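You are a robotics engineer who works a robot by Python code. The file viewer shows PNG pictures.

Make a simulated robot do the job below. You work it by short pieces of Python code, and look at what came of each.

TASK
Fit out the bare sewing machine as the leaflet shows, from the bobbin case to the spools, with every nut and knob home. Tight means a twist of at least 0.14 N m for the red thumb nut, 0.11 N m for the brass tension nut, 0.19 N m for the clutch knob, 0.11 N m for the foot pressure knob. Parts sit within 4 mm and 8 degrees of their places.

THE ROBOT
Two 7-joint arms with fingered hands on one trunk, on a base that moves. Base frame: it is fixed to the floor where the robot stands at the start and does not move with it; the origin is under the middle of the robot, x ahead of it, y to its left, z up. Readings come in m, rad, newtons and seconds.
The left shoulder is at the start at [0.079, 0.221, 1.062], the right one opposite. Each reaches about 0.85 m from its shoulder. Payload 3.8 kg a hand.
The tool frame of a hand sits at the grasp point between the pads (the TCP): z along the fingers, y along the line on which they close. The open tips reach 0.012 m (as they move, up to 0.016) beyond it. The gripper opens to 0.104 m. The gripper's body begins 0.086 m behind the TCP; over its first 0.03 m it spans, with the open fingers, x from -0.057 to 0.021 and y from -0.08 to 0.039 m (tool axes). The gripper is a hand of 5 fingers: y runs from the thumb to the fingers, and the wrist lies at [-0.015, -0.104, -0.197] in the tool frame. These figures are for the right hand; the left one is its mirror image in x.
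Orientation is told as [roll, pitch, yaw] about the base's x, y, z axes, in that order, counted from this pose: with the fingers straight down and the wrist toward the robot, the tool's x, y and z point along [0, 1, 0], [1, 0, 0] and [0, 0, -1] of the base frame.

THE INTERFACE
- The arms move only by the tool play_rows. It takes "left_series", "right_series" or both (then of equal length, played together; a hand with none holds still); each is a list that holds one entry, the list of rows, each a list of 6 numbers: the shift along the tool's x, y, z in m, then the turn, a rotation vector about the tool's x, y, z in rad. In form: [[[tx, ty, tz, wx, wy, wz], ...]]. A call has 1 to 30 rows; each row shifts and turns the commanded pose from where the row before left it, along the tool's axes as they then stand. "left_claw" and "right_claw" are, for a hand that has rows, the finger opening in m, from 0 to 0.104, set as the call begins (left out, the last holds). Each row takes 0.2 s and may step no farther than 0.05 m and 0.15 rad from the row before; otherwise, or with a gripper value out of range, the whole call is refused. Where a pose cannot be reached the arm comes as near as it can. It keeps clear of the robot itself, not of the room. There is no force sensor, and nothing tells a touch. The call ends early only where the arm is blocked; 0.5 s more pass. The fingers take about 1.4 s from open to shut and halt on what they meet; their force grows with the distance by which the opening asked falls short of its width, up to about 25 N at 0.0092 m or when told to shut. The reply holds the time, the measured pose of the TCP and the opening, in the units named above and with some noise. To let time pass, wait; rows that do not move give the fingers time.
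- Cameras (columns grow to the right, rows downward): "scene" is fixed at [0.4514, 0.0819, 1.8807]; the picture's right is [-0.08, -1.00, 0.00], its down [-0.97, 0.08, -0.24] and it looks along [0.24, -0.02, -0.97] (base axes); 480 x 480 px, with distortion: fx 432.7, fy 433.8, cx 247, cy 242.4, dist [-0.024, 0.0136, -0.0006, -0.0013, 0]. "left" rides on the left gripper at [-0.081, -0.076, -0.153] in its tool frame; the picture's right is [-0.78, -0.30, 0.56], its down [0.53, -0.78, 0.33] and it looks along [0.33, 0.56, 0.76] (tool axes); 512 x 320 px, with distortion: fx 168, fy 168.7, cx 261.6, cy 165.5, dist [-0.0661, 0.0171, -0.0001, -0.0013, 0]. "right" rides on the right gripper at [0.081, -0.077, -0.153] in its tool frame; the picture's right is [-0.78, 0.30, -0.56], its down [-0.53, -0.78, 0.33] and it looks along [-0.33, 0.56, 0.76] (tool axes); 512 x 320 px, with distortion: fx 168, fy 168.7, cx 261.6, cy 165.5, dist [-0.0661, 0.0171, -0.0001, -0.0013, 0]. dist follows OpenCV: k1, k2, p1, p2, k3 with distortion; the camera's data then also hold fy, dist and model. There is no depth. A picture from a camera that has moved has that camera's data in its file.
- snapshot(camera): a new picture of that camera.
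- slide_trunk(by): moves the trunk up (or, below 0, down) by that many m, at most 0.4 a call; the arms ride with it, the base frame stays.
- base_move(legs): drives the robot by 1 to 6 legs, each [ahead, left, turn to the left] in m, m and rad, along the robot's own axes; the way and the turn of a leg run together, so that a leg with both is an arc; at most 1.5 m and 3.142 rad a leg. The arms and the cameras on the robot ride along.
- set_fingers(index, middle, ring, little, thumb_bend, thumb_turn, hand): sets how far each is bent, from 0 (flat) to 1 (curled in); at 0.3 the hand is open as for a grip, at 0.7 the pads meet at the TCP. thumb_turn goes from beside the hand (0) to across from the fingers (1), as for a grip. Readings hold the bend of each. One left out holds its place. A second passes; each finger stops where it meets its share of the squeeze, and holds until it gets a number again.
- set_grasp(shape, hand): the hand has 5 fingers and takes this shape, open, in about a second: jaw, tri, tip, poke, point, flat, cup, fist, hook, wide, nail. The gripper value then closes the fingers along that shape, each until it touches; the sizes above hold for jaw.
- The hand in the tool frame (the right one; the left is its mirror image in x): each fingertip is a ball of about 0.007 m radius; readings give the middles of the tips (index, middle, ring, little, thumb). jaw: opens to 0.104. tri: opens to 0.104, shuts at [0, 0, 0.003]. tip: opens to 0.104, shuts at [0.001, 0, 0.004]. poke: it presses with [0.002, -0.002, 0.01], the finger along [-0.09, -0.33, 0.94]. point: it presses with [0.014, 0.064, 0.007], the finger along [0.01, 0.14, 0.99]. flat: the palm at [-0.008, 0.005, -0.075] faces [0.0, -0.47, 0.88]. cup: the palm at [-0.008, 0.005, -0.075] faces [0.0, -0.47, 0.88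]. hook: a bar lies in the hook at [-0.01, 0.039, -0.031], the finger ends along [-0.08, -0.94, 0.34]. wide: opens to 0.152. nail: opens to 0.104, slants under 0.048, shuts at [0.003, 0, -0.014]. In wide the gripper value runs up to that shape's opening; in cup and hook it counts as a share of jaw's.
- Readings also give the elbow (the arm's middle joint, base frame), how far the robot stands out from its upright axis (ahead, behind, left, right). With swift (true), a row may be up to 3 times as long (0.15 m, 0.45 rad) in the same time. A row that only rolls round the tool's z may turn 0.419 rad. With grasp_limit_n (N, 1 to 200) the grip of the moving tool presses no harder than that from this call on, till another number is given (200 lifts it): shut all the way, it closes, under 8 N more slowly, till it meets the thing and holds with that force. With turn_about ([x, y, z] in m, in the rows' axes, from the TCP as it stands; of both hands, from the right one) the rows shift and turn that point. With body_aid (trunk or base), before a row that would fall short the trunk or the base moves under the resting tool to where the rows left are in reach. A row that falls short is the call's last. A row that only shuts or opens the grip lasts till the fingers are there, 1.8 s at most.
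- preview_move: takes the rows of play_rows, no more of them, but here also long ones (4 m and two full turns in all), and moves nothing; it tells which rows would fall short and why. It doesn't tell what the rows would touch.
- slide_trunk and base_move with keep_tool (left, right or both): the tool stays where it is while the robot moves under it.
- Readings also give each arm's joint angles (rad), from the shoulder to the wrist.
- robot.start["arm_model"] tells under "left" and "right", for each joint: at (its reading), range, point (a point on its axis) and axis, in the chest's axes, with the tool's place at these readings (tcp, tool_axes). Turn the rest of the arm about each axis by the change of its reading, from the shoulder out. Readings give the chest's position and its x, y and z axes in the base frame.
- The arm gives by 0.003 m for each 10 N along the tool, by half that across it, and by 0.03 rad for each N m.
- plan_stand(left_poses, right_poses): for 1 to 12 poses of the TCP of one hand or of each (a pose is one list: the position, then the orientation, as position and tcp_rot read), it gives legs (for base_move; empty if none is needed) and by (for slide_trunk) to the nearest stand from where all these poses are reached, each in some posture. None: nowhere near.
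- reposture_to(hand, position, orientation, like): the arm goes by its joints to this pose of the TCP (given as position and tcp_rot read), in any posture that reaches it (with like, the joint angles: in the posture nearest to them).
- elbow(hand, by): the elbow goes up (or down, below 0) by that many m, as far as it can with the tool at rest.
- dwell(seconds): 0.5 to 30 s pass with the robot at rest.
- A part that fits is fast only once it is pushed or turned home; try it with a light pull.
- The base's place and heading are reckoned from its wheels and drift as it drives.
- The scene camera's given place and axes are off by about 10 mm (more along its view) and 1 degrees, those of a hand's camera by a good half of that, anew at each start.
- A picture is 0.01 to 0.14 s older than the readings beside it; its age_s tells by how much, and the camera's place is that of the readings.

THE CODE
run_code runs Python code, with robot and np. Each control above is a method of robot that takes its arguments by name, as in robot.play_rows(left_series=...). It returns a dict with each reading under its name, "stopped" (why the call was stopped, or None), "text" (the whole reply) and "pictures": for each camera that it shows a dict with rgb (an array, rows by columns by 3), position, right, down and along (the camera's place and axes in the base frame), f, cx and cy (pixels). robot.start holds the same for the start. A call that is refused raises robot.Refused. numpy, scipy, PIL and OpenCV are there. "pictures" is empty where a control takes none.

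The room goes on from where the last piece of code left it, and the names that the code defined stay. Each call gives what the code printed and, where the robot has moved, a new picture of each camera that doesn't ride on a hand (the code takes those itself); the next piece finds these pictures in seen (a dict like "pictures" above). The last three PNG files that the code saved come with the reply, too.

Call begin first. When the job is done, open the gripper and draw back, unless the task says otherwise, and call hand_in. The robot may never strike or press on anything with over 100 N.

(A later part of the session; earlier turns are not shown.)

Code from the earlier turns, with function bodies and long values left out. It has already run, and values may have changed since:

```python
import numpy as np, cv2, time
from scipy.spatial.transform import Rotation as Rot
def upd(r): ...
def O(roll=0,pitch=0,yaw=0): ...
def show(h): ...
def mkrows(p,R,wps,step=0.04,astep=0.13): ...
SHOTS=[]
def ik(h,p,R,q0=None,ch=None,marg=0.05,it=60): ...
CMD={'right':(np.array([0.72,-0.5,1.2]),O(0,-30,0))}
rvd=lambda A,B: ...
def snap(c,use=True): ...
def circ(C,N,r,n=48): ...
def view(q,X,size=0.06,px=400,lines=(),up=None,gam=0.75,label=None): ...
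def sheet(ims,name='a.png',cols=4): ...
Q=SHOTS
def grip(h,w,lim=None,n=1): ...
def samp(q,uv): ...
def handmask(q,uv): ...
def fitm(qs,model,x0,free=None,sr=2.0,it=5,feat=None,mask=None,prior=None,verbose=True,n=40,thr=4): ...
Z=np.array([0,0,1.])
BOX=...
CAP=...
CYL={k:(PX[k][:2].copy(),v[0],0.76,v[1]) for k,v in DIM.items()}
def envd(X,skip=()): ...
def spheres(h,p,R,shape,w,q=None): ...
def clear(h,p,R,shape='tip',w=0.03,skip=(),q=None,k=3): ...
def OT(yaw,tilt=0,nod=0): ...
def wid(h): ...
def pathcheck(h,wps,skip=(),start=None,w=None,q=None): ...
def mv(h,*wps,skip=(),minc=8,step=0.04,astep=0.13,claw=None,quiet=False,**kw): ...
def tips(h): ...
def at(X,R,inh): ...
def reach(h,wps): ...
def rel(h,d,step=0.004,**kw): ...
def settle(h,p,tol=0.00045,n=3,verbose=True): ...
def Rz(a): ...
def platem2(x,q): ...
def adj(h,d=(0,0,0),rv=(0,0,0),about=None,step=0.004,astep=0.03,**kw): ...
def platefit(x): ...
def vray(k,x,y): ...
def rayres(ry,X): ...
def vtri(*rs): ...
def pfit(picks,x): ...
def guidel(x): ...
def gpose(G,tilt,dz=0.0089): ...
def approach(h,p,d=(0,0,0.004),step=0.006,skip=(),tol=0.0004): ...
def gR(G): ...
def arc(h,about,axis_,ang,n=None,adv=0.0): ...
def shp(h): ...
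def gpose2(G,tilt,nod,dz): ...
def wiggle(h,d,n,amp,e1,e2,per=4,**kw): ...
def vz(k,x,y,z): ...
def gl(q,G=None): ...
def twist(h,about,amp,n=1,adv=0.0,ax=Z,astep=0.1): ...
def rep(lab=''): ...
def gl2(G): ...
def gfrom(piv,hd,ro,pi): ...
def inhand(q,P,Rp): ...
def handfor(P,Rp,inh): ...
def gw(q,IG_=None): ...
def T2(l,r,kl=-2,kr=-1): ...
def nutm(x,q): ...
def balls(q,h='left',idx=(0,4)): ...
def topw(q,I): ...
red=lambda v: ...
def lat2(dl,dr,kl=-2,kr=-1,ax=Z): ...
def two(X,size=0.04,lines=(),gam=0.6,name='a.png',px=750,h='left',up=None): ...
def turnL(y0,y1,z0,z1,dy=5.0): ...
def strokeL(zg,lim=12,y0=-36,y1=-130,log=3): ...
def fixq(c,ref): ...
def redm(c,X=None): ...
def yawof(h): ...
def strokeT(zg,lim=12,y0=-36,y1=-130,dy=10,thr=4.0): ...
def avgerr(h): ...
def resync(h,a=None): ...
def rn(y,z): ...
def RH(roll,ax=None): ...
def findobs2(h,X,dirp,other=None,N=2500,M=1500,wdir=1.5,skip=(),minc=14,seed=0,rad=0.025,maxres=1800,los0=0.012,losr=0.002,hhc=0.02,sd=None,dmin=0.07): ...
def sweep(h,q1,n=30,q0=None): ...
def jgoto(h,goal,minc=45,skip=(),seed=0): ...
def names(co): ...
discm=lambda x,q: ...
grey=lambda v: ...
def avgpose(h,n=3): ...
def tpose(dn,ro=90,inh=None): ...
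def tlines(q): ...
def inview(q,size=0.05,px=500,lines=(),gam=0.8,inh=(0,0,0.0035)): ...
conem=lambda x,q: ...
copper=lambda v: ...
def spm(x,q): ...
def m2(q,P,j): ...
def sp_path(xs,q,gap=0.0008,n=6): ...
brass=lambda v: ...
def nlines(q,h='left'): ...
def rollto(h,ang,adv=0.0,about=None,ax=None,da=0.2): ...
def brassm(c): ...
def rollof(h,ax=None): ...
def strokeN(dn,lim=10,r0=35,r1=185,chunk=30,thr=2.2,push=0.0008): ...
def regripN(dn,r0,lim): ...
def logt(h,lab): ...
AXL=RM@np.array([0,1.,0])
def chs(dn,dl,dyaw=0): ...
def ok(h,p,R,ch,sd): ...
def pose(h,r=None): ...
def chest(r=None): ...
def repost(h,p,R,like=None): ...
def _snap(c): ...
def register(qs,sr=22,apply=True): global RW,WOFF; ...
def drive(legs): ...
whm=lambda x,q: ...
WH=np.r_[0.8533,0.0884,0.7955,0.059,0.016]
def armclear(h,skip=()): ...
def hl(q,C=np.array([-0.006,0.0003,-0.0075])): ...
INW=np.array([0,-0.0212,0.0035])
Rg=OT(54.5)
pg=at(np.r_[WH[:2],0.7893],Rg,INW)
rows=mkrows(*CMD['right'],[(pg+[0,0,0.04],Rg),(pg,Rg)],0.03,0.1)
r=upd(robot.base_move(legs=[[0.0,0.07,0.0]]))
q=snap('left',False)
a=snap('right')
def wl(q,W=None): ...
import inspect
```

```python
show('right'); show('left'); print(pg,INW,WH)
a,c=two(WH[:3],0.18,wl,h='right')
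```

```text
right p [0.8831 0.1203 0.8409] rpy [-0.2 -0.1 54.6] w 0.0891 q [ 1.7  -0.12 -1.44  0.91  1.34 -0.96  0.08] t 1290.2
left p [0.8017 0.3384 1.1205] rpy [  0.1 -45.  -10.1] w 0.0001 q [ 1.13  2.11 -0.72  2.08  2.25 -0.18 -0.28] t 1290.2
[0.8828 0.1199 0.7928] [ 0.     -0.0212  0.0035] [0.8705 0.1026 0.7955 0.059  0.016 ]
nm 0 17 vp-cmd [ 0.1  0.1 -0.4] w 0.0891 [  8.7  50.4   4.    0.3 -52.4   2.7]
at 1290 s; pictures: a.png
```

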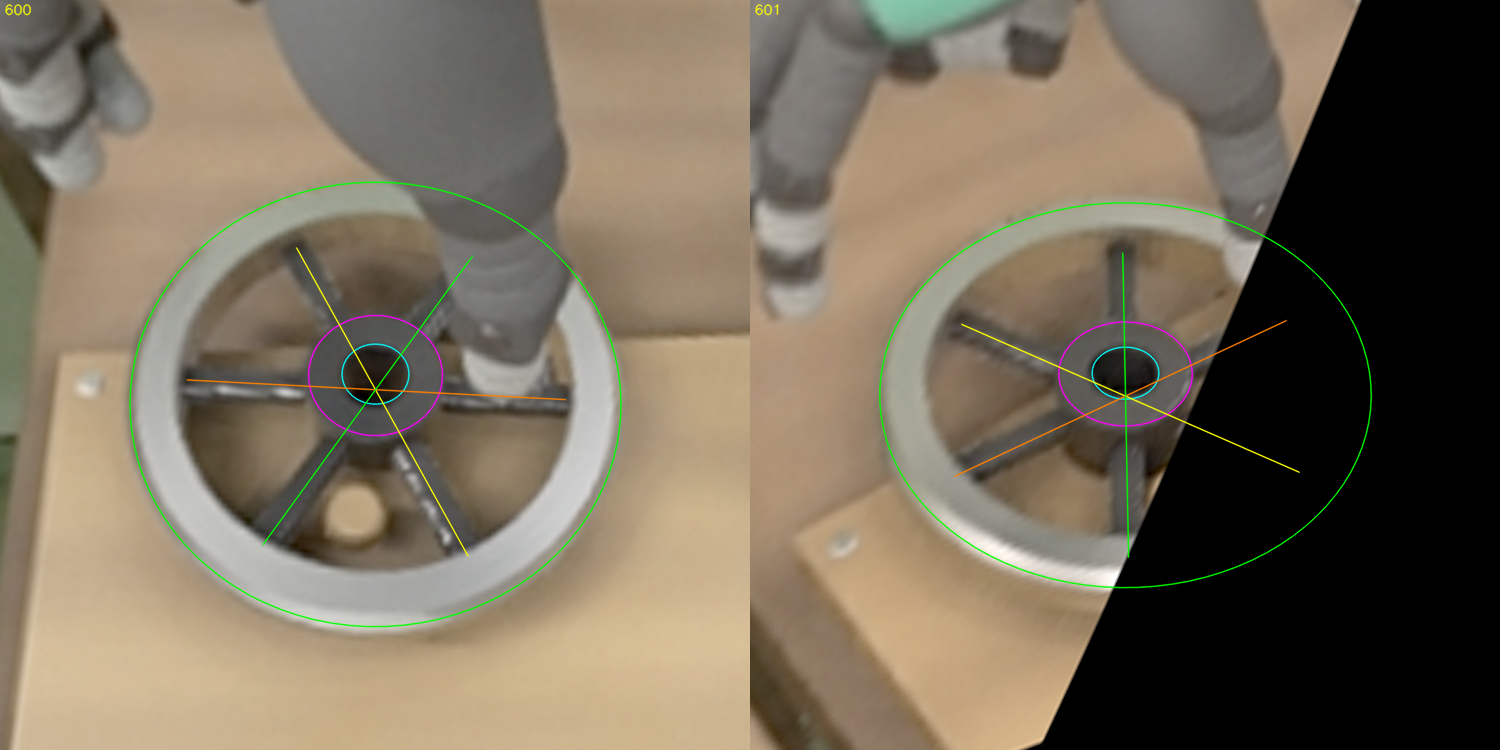

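```python
mv('right',(pg+Z*0.016,Rg),skip=('wheel','board'),step=0.012)
a,c=two(WH[:3],0.18,wl,h='right')
mv('right',(pg+Z*0.004,Rg),skip=('wheel','board'),step=0.005)
approach('right',pg)
a2,c2=two(WH[:3],0.18,wl,h='right',name='b.png')
print(tips('right').round(4)); print(armclear('right'))
```

```text
mv right (37.8, 'table', 'index') (227.7, 'cam', 'thumb')
nm 0 23 vp-cmd [-0.3  0.4 -0.1] w 0.0891 [  8.7  50.4   4.    0.3 -52.4   2.7]
mv right (25.8, 'table', 'index') (247.3, 'cam', 'thumb')
settle err mm [-0.3  -0.25  0.07] nm 0 it 0
nm 0 25 vp-cmd [-0.2  0.9  0.4] w 0.0891 [  8.7  50.4   4.    0.3 -52.4   2.7]
[[ 0.0087  0.0504  0.004 ]
 [-0.0083  0.0516  0.0039]
 [-0.0245 -0.0076 -0.0562]
 [-0.0364 -0.0078 -0.0608]
 [ 0.0003 -0.0524  0.0027]]
([(52.5, 'head'), (76.6, 'tnut')], array([ 0.634, -0.232,  1.005]))
at 1294 s; pictures: scene, a.png, b.png
```

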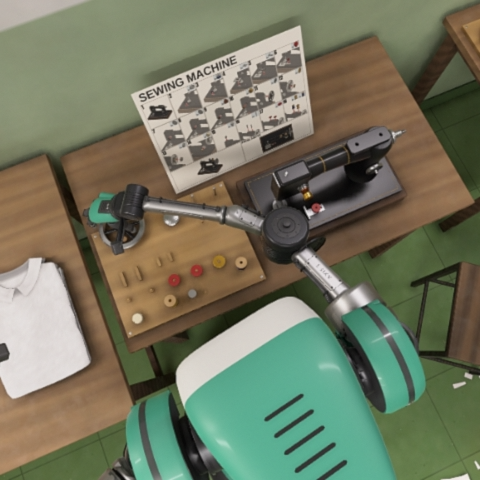

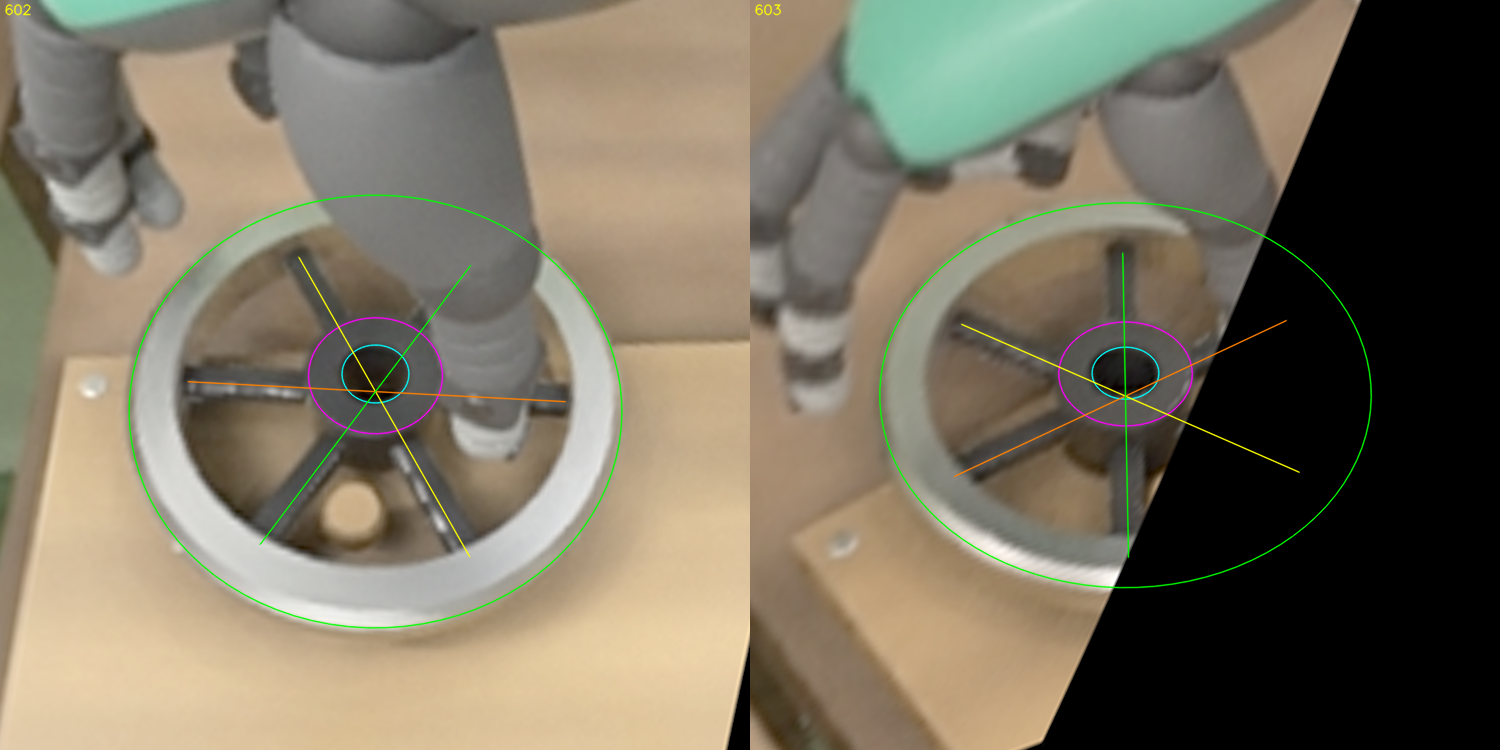

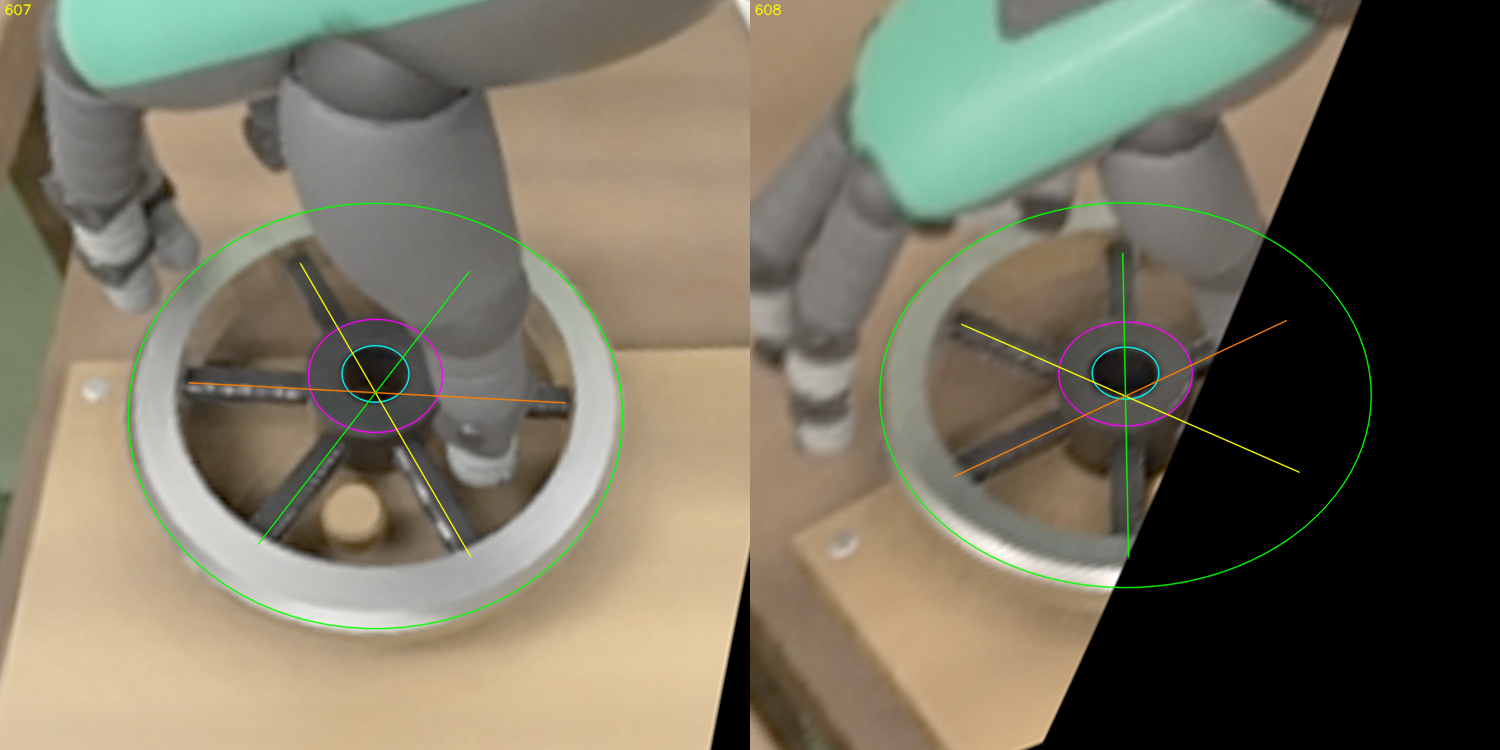

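```python
rel('right',[0,0,-0.001],step=0.002)
grip('right',0.0,10,n=1); print((tips('right')[[0,1,4]]*1e3).round(1),wid('right'))
grip('right',0.0,22,n=3); print((tips('right')[[0,1,4]]*1e3).round(1),wid('right'))
a,c=two(WH[:3],0.18,wl,h='right')
rel('right',[0,0,0.005],step=0.002); print((tips('right')[[0,1,4]]*1e3).round(1),wid('right'))
W2=WH.copy(); W2[2]+=0.005
a2,c2=two(WH[:3],0.18,lambda q:wl(q,W2),h='right',name='b.png')
```

```text
[[  9.   43.6   4.5]
 [ -9.6  45.1   3.7]
 [ -0.1 -43.    2.5]] 0.0744
[[  8.4  41.9   3.3]
 [ -9.6  42.    4.8]
 [  0.  -40.9   2.7]] 0.0673
nm 0 25 vp-cmd [-0.7  0.1 -0.3] w 0.0673 [  8.4  41.9   3.3   0.  -40.9   2.7]
[[  8.4  41.9   3.3]
 [ -9.6  42.    4.8]
 [  1.2 -41.9   3.2]] 0.0673
nm 0 25 vp-cmd [ 0.3  1.3 -2.7] w 0.0673 [  8.4  41.9   3.3   1.2 -41.9   3.2]
at 1297 s; pictures: scene, a.png, b.png
```

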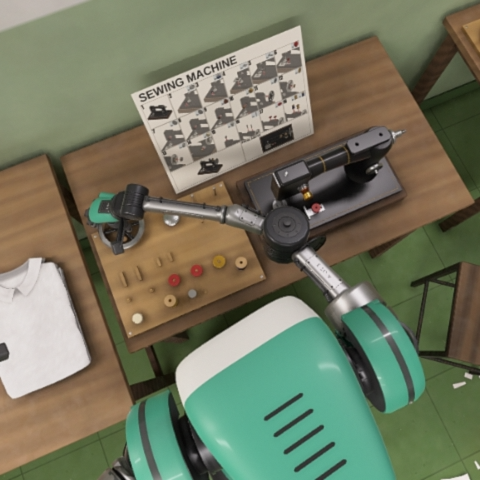

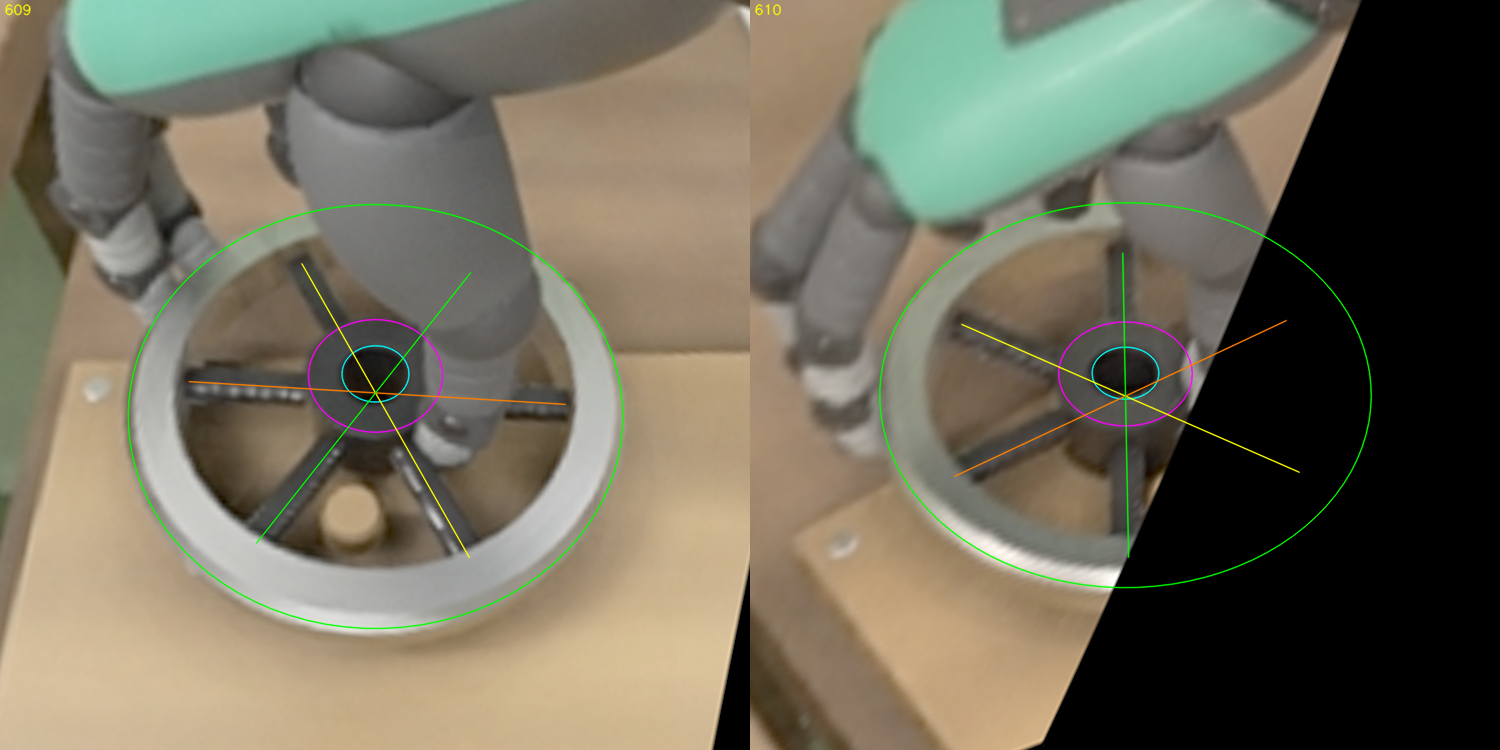

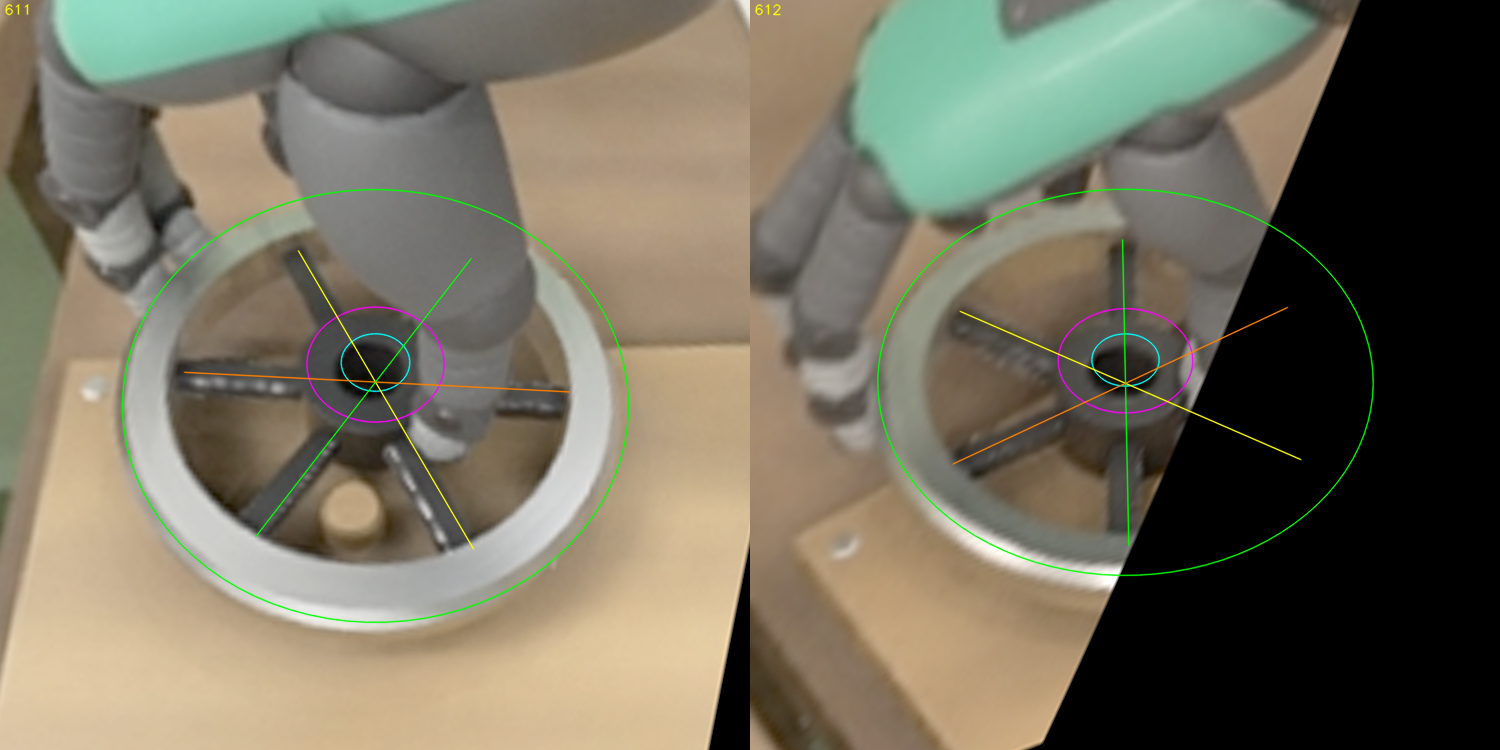

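```python
rel('right',[0,0,0.008],step=0.002); print((tips('right')[[0,1,4]]*1e3).round(1),wid('right'))
def wlh(q,a,inh=None):
    inh=np.array([0,-0.0212,-0.0037]) if inh is None else inh
    p,R=a['vp'],a['vR']; C=p+R@inh; z=R[:,2]
    return [circ(C+z*0.002,z,0.059,96),circ(C-z*0.001,z,0.008),circ(C-z*0.001,z,0.016),circ(C+z*0.016,z,0.059,96)]
a=snap('right'); c=snap('left'); print((a['vp']-CMD['right'][0])*1e3,rvd(CMD['right'][1],a['vR']))
upd(robot.dwell(seconds=2)); print((tips('right')[[0,1,4]]*1e3).round(1),wid('right'))
a2=snap('right'); c2=snap('left')
sheet([view(q,WH[:3],0.18,650,wlh(q,b)) for q,b in((a,a),(c,a),(a2,a2),(c2,a2))],'a.png',2)
```

```text
[[  8.4  41.9   3.3]
 [ -9.6  42.    4.8]
 [  1.2 -41.9   3.2]] 0.0673
[-0.5637  0.5907 -0.0838] [-0.0052 -0.0036  0.0008]
[[  8.4  41.9   3.3]
 [ -9.6  42.    4.8]
 [ -0.9 -41.    3. ]] 0.0673
at 1301 s; pictures: scene, a.png
```

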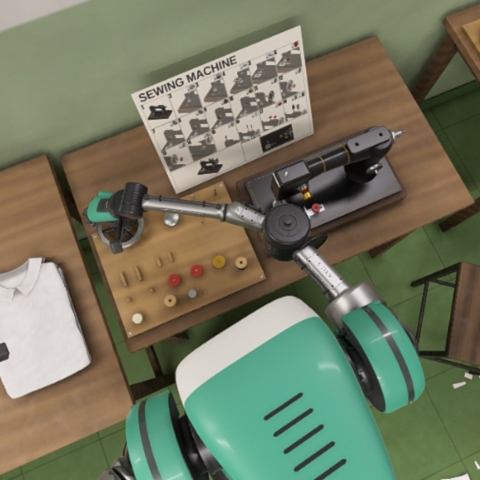

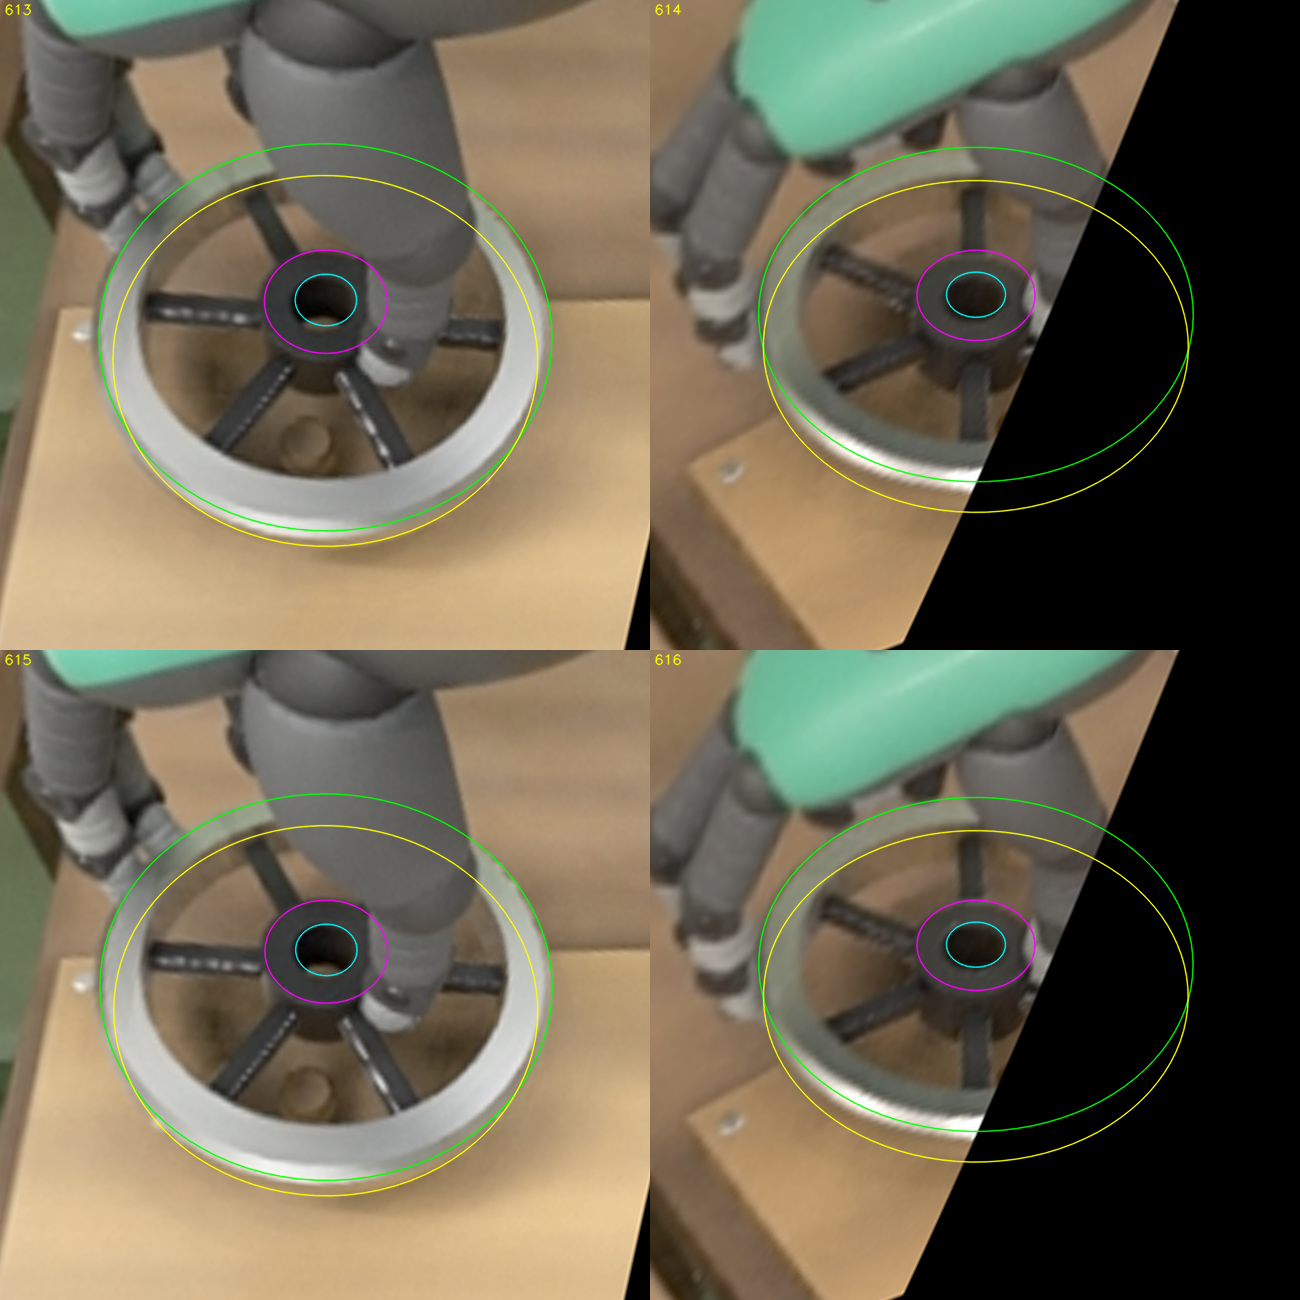

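```python
ims=[]
for k in range(6):
    upd(robot.dwell(seconds=2.5)); print((tips('right')[[0,1,4]]*1e3).round(1).tolist(),wid('right'))
    a=snap('right'); ims.append(view(a,WH[:3]+Z*0.012,0.14,500,wlh(a,a)))
sheet(ims,'a.png',3)
```

```text
[[8.4, 41.9, 3.3], [-9.6, 42.0, 4.8], [-0.2, -41.2, 3.5]] 0.0673
[[8.4, 41.9, 3.3], [-9.6, 42.0, 4.8], [-1.3, -40.7, 2.9]] 0.0673
[[9.2, 41.7, 4.5], [-9.6, 42.0, 4.8], [0.3, -41.0, 3.9]] 0.0681
[[9.2, 41.7, 4.5], [-9.6, 42.0, 4.8], [0.3, -41.0, 3.9]] 0.0681
[[9.2, 41.7, 4.5], [-9.6, 42.0, 4.8], [0.3, -41.0, 3.9]] 0.0681
[[9.2, 41.7, 4.5], [-9.6, 42.0, 4.8], [0.3, -41.0, 3.9]] 0.0681
at 1316 s; pictures: scene, a.png
```

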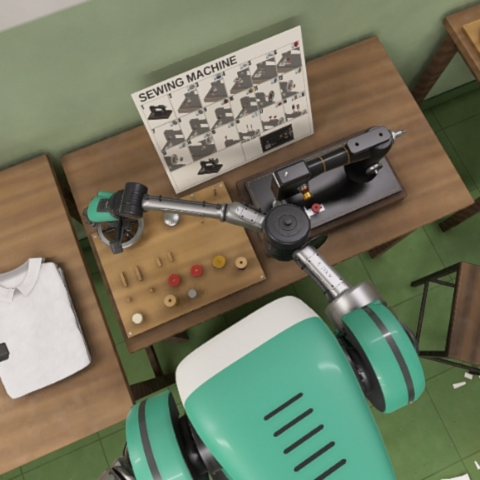

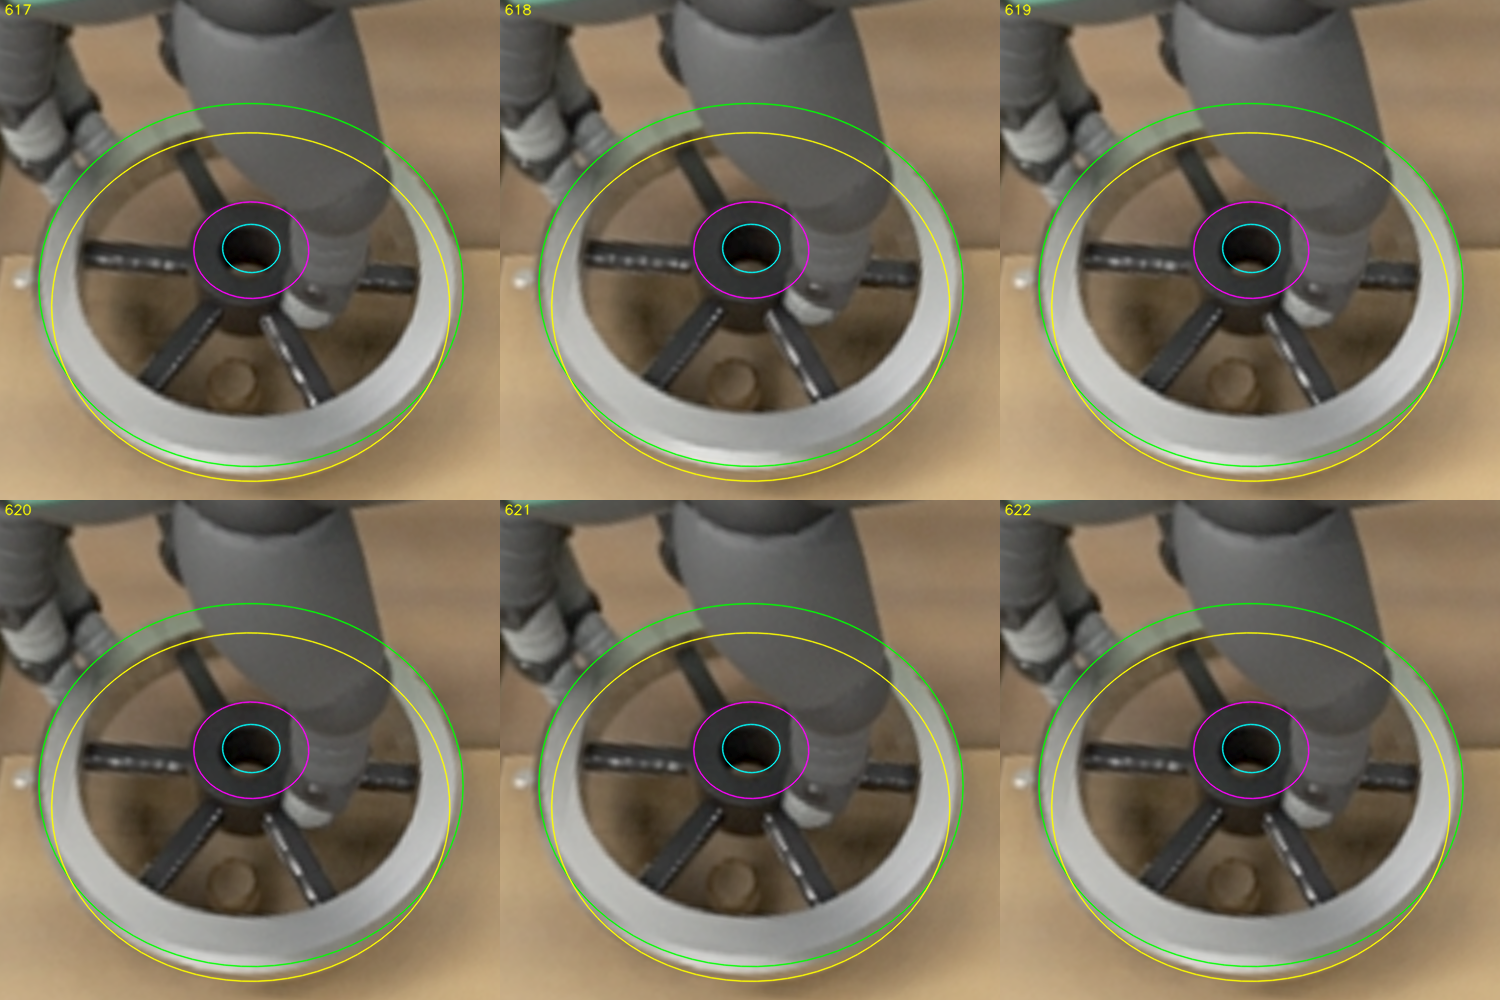

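```python
CYL.pop('wheel',None)
CYL['wpeg']=((0.856,0.116),0.007,0.774,0.787)
INWT=np.array([0,-0.0212,-0.0037])
def wheelclear(wps,skip=(),start=None):
    p,R=start or CMD['right']; worst=(1e9,)
    for p1,R1 in wps:
        rv=Rot.from_matrix(R.T@R1).as_rotvec()
        for t in np.linspace(0,1,25)[1:]:
            pp=p+(np.array(p1)-p)*t; RR=R@Rot.from_rotvec(rv*t).as_matrix(); C=pp+RR@INWT; z=RR[:,2]
            X=np.vstack([circ(C+z*d,z,r,24) for d,r in((0,0.06),(0.016,0.06),(0.022,0.016),(0.012,0.035))])
            for k,d in envd(X,skip).items(): worst=min(worst,(round(float(d.min())*1e3,1),k))
        p,R=np.array(p1),R1
    return worst
p0=CMD['right'][0]
for P,roll in(((0.80,0.08,0.91),70),((0.78,0.08,0.93),70),((0.76,0.08,0.93),90),((0.80,0.10,0.93),50),((0.75,0.10,0.90),60)):
    wps=[(p0+Z*0.04,Rg),(np.array(P)+[0,0,-0.03],OT(25)),(np.array(P),RH(roll,AXL))]
    print(P,roll,pathcheck('right',wps),wheelclear(wps),reach('right',wps))
```

```text
(0.8, 0.08, 0.91) 70 ((-1.0, 'blue', 'arm'), (170.5, 'cam', 'cam'), 0.0002) (0.7, 'wpeg') True
(0.78, 0.08, 0.93) 70 ((14.0, 'blue', 'arm'), (152.6, 'cam', 'cam'), 0.0002) (0.7, 'wpeg') True
(0.76, 0.08, 0.93) 90 ((27.9, 'table', 'arm'), (148.1, 'cam', 'cam'), 0.0002) (0.7, 'wpeg') True
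(0.8, 0.1, 0.93) 50 ((-9.8, 'blue', 'arm'), (144.3, 'cam', 'cam'), 0.0002) (0.7, 'wpeg') True
(0.75, 0.1, 0.9) 60 ((-25.0, 'blue', 'arm'), (150.8, 'cam', 'cam'), 0.0002) (0.7, 'wpeg') True
at 1316 s; pictures: scene
```

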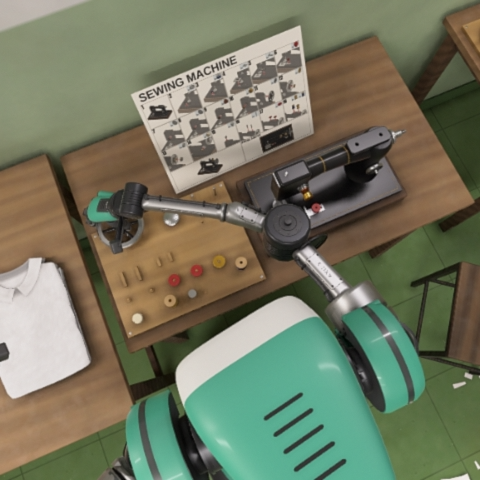

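```python
mv('right',(p0+Z*0.04,Rg),step=0.01)
mv('right',((0.79,0.08,0.90),OT(15)),step=0.02,astep=0.08); print((tips('right')[[0,1,4]]*1e3).round(1).tolist(),wid('right'),resync('right'))
def wv(a,size=0.15,px=500): return view(a,a['vp']+a['vR']@INWT,size,px,wlh(a,a),up=-a['vR'][:,2])
a0=snap('right')
Rm=Rot.from_rotvec([np.radians(45),0,0]).as_matrix()@OT(0)
wps=[((0.78,0.08,0.93),Rm)]; print(wheelclear(wps))
mv('right',*wps,step=0.02,astep=0.07,minc=25); print((tips('right')[[0,1,4]]*1e3).round(1).tolist(),wid('right'),resync('right'),armclear('right'))
a1=snap('right'); c=snap('left')
sheet([wv(a0),wv(a1),view(c,a1['vp']+a1['vR']@INWT,0.15,500,wlh(c,a1))],'a.png',3); print(a0['nm'],a1['nm'],c['nm'])
```

```text
mv right (28.7, 'wpeg', 'thumb') (221.3, 'cam', 'thumb')
mv right (49.2, 'head', 'arm') (144.6, 'cam', 'cam')
[[7.8, 41.5, 4.1], [-9.6, 42.0, 4.8], [0.3, -41.0, 3.9]] 0.0682 (array([-0.6,  0.6,  0.8]), array([-0.0003,  0.0004, -0.0049]))
(92.6, 'railC')
mv right (48.7, 'head', 'arm') (148.4, 'cam', 'cam')
[[8.5, 41.2, 4.7], [-9.6, 42.0, 4.8], [-2.2, -41.6, 3.4]] 0.068 (array([ 0. , -0.5, -1. ]), array([ 0.0035, -0.0032,  0.0058])) ([(49.2, 'tnut'), (54.6, 'head')], array([ 0.628, -0.391,  1.002]))
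23 48 28
at 1323 s; pictures: scene, a.png
```

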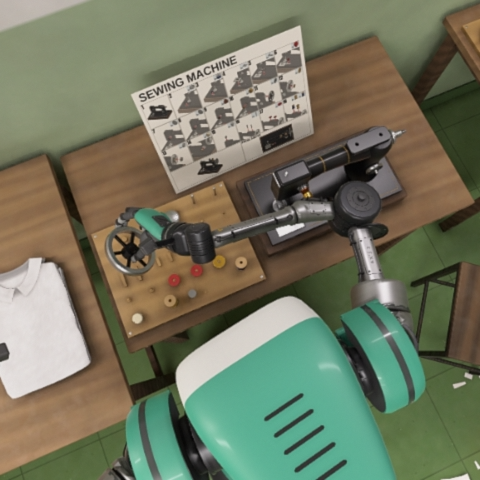

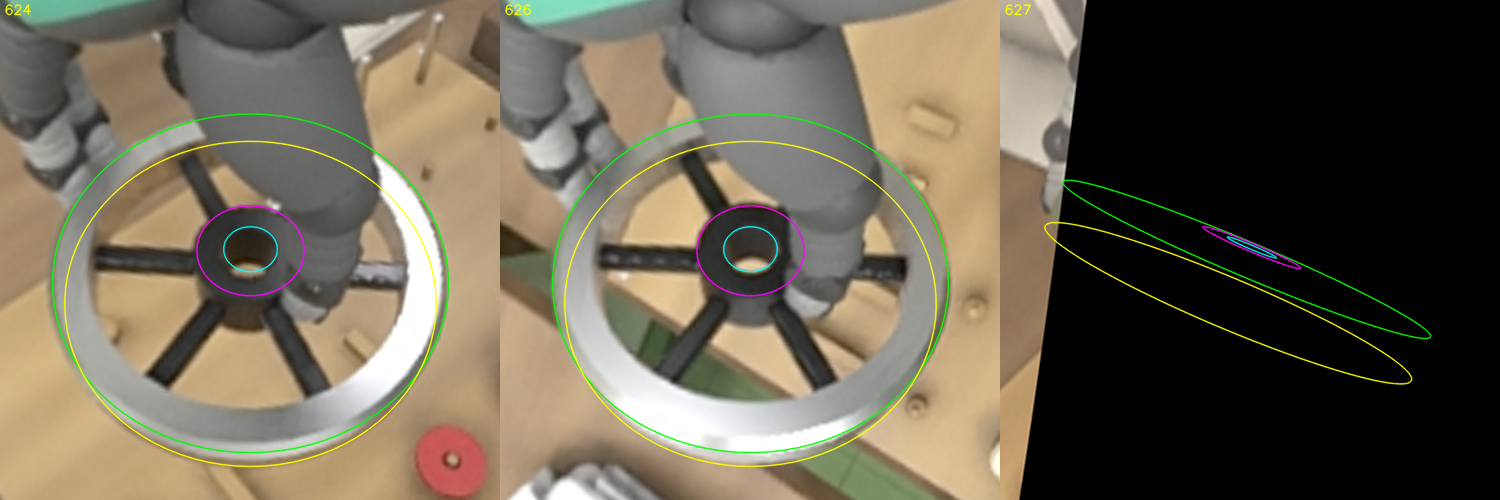

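```python
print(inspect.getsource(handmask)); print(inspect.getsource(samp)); print(type(Q),type(SHOTS))
def shot(i): return [q for q in Q if q.get('id')==i][0]
a=shot(626)
sheet([view(shot(i),shot(i)['vp']+shot(i)['vR']@(INWT+[0,0,0.005]),0.14,750,(),up=-shot(i)['vR'][:,2],gam=0.6) for i in (622,626)],'a.png',2)
```

```text
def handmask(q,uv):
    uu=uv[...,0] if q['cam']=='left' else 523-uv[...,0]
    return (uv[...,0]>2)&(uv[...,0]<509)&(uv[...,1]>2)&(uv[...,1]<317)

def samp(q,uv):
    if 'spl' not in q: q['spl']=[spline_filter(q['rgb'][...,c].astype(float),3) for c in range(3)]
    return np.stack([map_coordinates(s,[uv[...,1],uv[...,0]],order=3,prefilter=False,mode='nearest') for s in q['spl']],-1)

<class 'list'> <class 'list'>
at 1323 s; pictures: a.png
```

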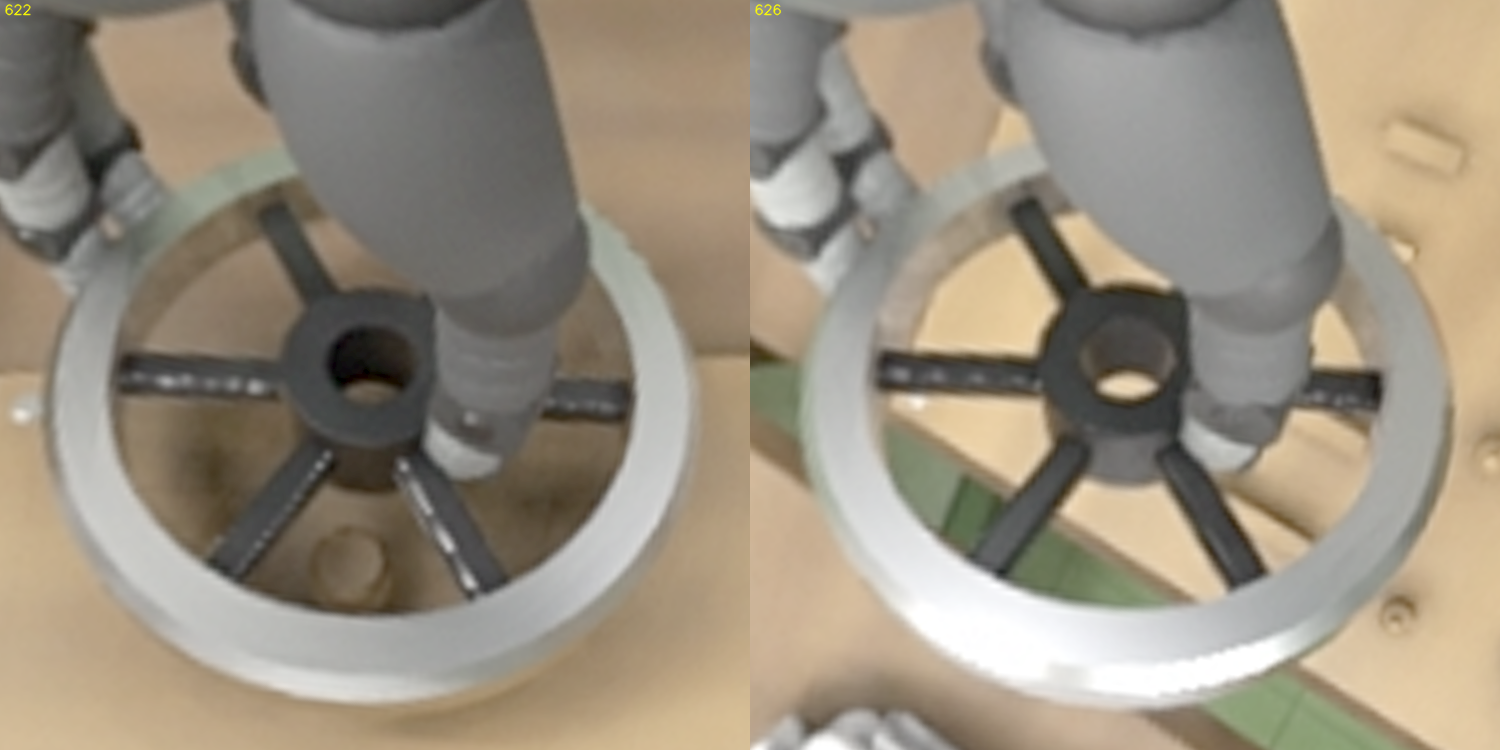

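```python
def wframe(x,a):
    Rw=a['vR']@Rot.from_rotvec([x[3],x[4],0]).as_matrix(); return a['vp']+a['vR']@x[:3],Rw
def wgeo(C,Rw,x):
    z=Rw[:,2]; cc=lambda d,r,n=72:C+z*d+r*(np.cos(np.linspace(0,2*np.pi,n+1))[:,None]*Rw[:,0]+np.sin(np.linspace(0,2*np.pi,n+1))[:,None]*Rw[:,1])
    ri,rh,rb,h0,h1,ro,th=x[5:12]
    return [(cc(0,ri,120),'all',0),(cc(h0,rh,48),'all',0),(cc(h0,rb,32),'all',0),(cc(h1,rh,48),'all',0),(cc(h1,rb,32),'all',0),(cc(th,ri,120),'all',0),(cc(0.002,ro,120),'hull',0),(cc(th-0.002,ro,120),'hull',0)]
def wmodel(x,q): return wgeo(*wframe(x,q.get('hand',q)),x)
def wmask(xx):
    def m(q,P,j):
        a=q.get('hand',q); C,Rw=wframe(xx,a); z=Rw[:,2]; cam=q['position']; S,r,N=spheres('right',a['vp'],a['vR'],'tri',0.069)
        v=cam-P; L=P[:,None]+v[:,None]*np.linspace(0,0.8,40)[None,:,None]
        ok=(np.linalg.norm(L[:,:,None]-S[None,None],axis=3)-r).min((1,2))>0.003
        front=(cam-C)@z<0; dv=v@z
        # through-plane radius where the ray leaves the wheel's faces
        def rad(d): t=((C+z*d-P)@z)/dv; X=P+v*t[:,None]-C; return np.linalg.norm(X-np.outer(X@z,z),axis=1)
        ri,rh,rb,h0,h1,ro,th=xx[5:12]
        near,far=((0,1,2),(5,3,4)) if front else ((5,3,4),(0,1,2)); d0=(0,h0) if front else (th,h1)
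        if j==far[0]: ok&=rad(d0[0])<ri-0.003
        if j==far[1]: ok&=(rad(d0[1])>rh+0.004)&(((P-C)*(v-np.outer(dv,z))).sum(1)>0)
        if j==far[2]: ok&=rad(d0[1])<rb-0.001
        return ok
    return m
xw0=np.array([0,-0.0212,-0.0037,0,0,0.047,0.016,0.008,-0.001,0.021,0.059,0.016])
def wdraw(q,x,size=0.14,px=750,d=0.005):
    a=q.get('hand',q); C,Rw=wframe(x,a); m=wmask(x); ls=[]
    for j,c in enumerate(wmodel(x,q)): ls.append(c[0])
    return view(q,C+Rw[:,2]*d,size,px,ls,up=-a['vR'][:,2] if q is a else None,gam=0.6)
XW={}
x=xw0.copy()
for i in (609,613,615,618,622,624,626):
    x=fitm([shot(i)],wmodel,x,free=range(5),sr=3,it=6,mask=wmask(x),verbose=False); XW[i]=x.copy(); print(i,(x[:3]*1e3).round(2),np.degrees(x[3:5]).round(2))
x=fitm([shot(626)],wmodel,x,free=[0,1,2,3,4,6,7,8,9,10,11],sr=2,it=6,mask=wmask(x)); print((x*1e3).round(2))
sheet([wdraw(shot(622),XW[622]),wdraw(shot(626),x)],'a.png',2)
```

```text
609 [  0.95 -20.73  -5.14] [-1.47 -0.19]
613 [  1.98 -21.53  -5.88] [-1.11  0.64]
615 [  0.9  -21.15  -5.19] [-1.44  0.53]
618 [  0.63 -21.11  -4.86] [-1.87  0.52]
622 [  1.43 -21.19  -4.58] [-1.88 -0.18]
624 [  1.65 -21.58  -5.3 ] [-1.36 -0.25]
626 [ -0.23 -21.62  -5.4 ] [-1.44 -1.11]
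fit [ 0.0001 -0.0219 -0.0062 -0.0137 -0.0098  0.047   0.0166  0.0084  0.0002  0.0207  0.0587  0.0152] n 265 med px 0.15
[  0.09 -21.87  -6.16 -13.67  -9.77  47.    16.62   8.41   0.2   20.68  58.68  15.24]
at 1323 s; pictures: a.png
```

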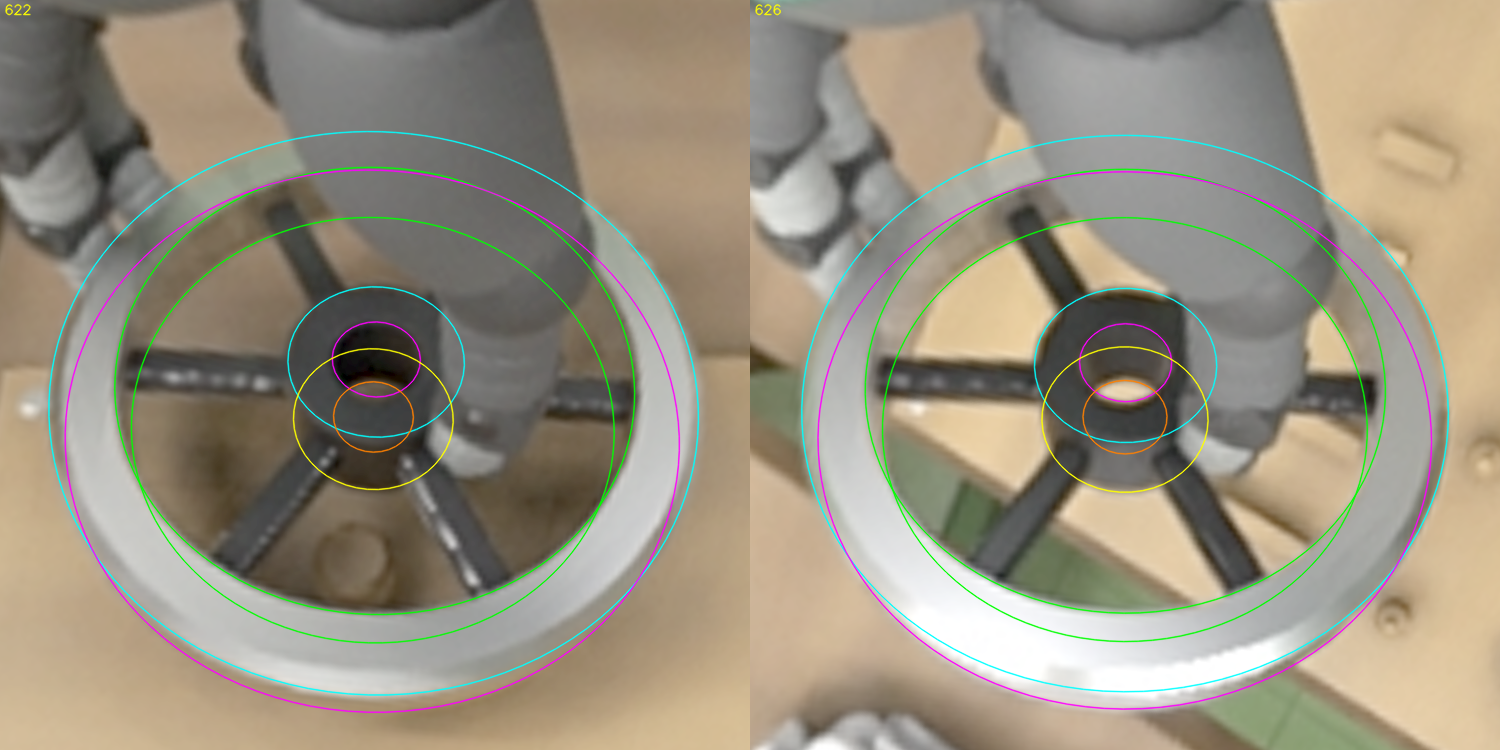

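```python
xw=x.copy(); INWT=np.array([0.0,-0.0217,-0.006])
print(BOX['head'],BOX['top'],CAP['arm'],CAP['pillar'],CAP['shaft'],CAP['shaft2'],CAP['collar'],BOX['table'],BOX['plinth'],BOX['bed'])
for roll in (80,100,120):
  for P in ((0.76,-0.05,1.10),(0.74,-0.2,1.11)):
    wps=[((0.77,0.06,1.04),Rm),(np.array(P),RH(roll,AXL))]
    print(P,roll,pathcheck('right',wps),wheelclear(wps),reach('right',wps))
```

```text
([0.739, -0.352, 0.878], [0.785, -0.277, 0.984]) ([0.741, -0.549, 0.965], [0.779, -0.453, 0.992]) ([0.761, -0.35, 0.952], [0.759, -0.54, 0.952], 0.024) ([0.759, -0.531, 0.82], [0.759, -0.531, 0.979], 0.036) ([np.float64(0.7593), np.float64(-0.575), np.float64(0.9514)], [np.float64(0.7590872473983137), np.float64(-0.5979990159861346), np.float64(0.9514)], 0.0078) ([np.float64(0.7593), np.float64(-0.575), np.float64(0.9514)], [np.float64(0.7589577458146785), np.float64(-0.6119984170211731), np.float64(0.9514)], 0.0036) ([np.float64(0.7593647507918175), np.float64(-0.5680002994824808), np.float64(0.9514)], [np.float64(0.7593), np.float64(-0.575), np.float64(0.9514)], 0.0182) ([0.565, -0.81, 0.72], [1.15, 0.2, 0.76]) ([0.648, -0.613, 0.76], [0.875, -0.219, 0.797]) ([0.661, -0.6, 0.76], [0.862, -0.232, 0.8165])
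(0.76, -0.05, 1.1) 80 ((54.3, 'tnut', 'arm'), (227.4, 'cam', 'cam'), 0.0) (98.3, 'railC') True
(0.74, -0.2, 1.11) 80 ((54.3, 'tnut', 'arm'), (227.4, 'cam', 'cam'), 0.0001) (95.9, 'head') True
(0.76, -0.05, 1.1) 100 ((54.3, 'tnut', 'arm'), (227.4, 'cam', 'cam'), 0.0) (98.3, 'railC') True
(0.74, -0.2, 1.11) 100 ((54.3, 'tnut', 'arm'), (227.4, 'cam', 'cam'), 0.0002) (98.3, 'railC') True
(0.76, -0.05, 1.1) 120 ((54.3, 'tnut', 'arm'), (227.4, 'cam', 'cam'), 0.0) (98.3, 'railC') True
(0.74, -0.2, 1.11) 120 ((54.3, 'tnut', 'arm'), (227.4, 'cam', 'cam'), 0.0) (98.3, 'railC') True
at 1323 s; pictures: scene
```

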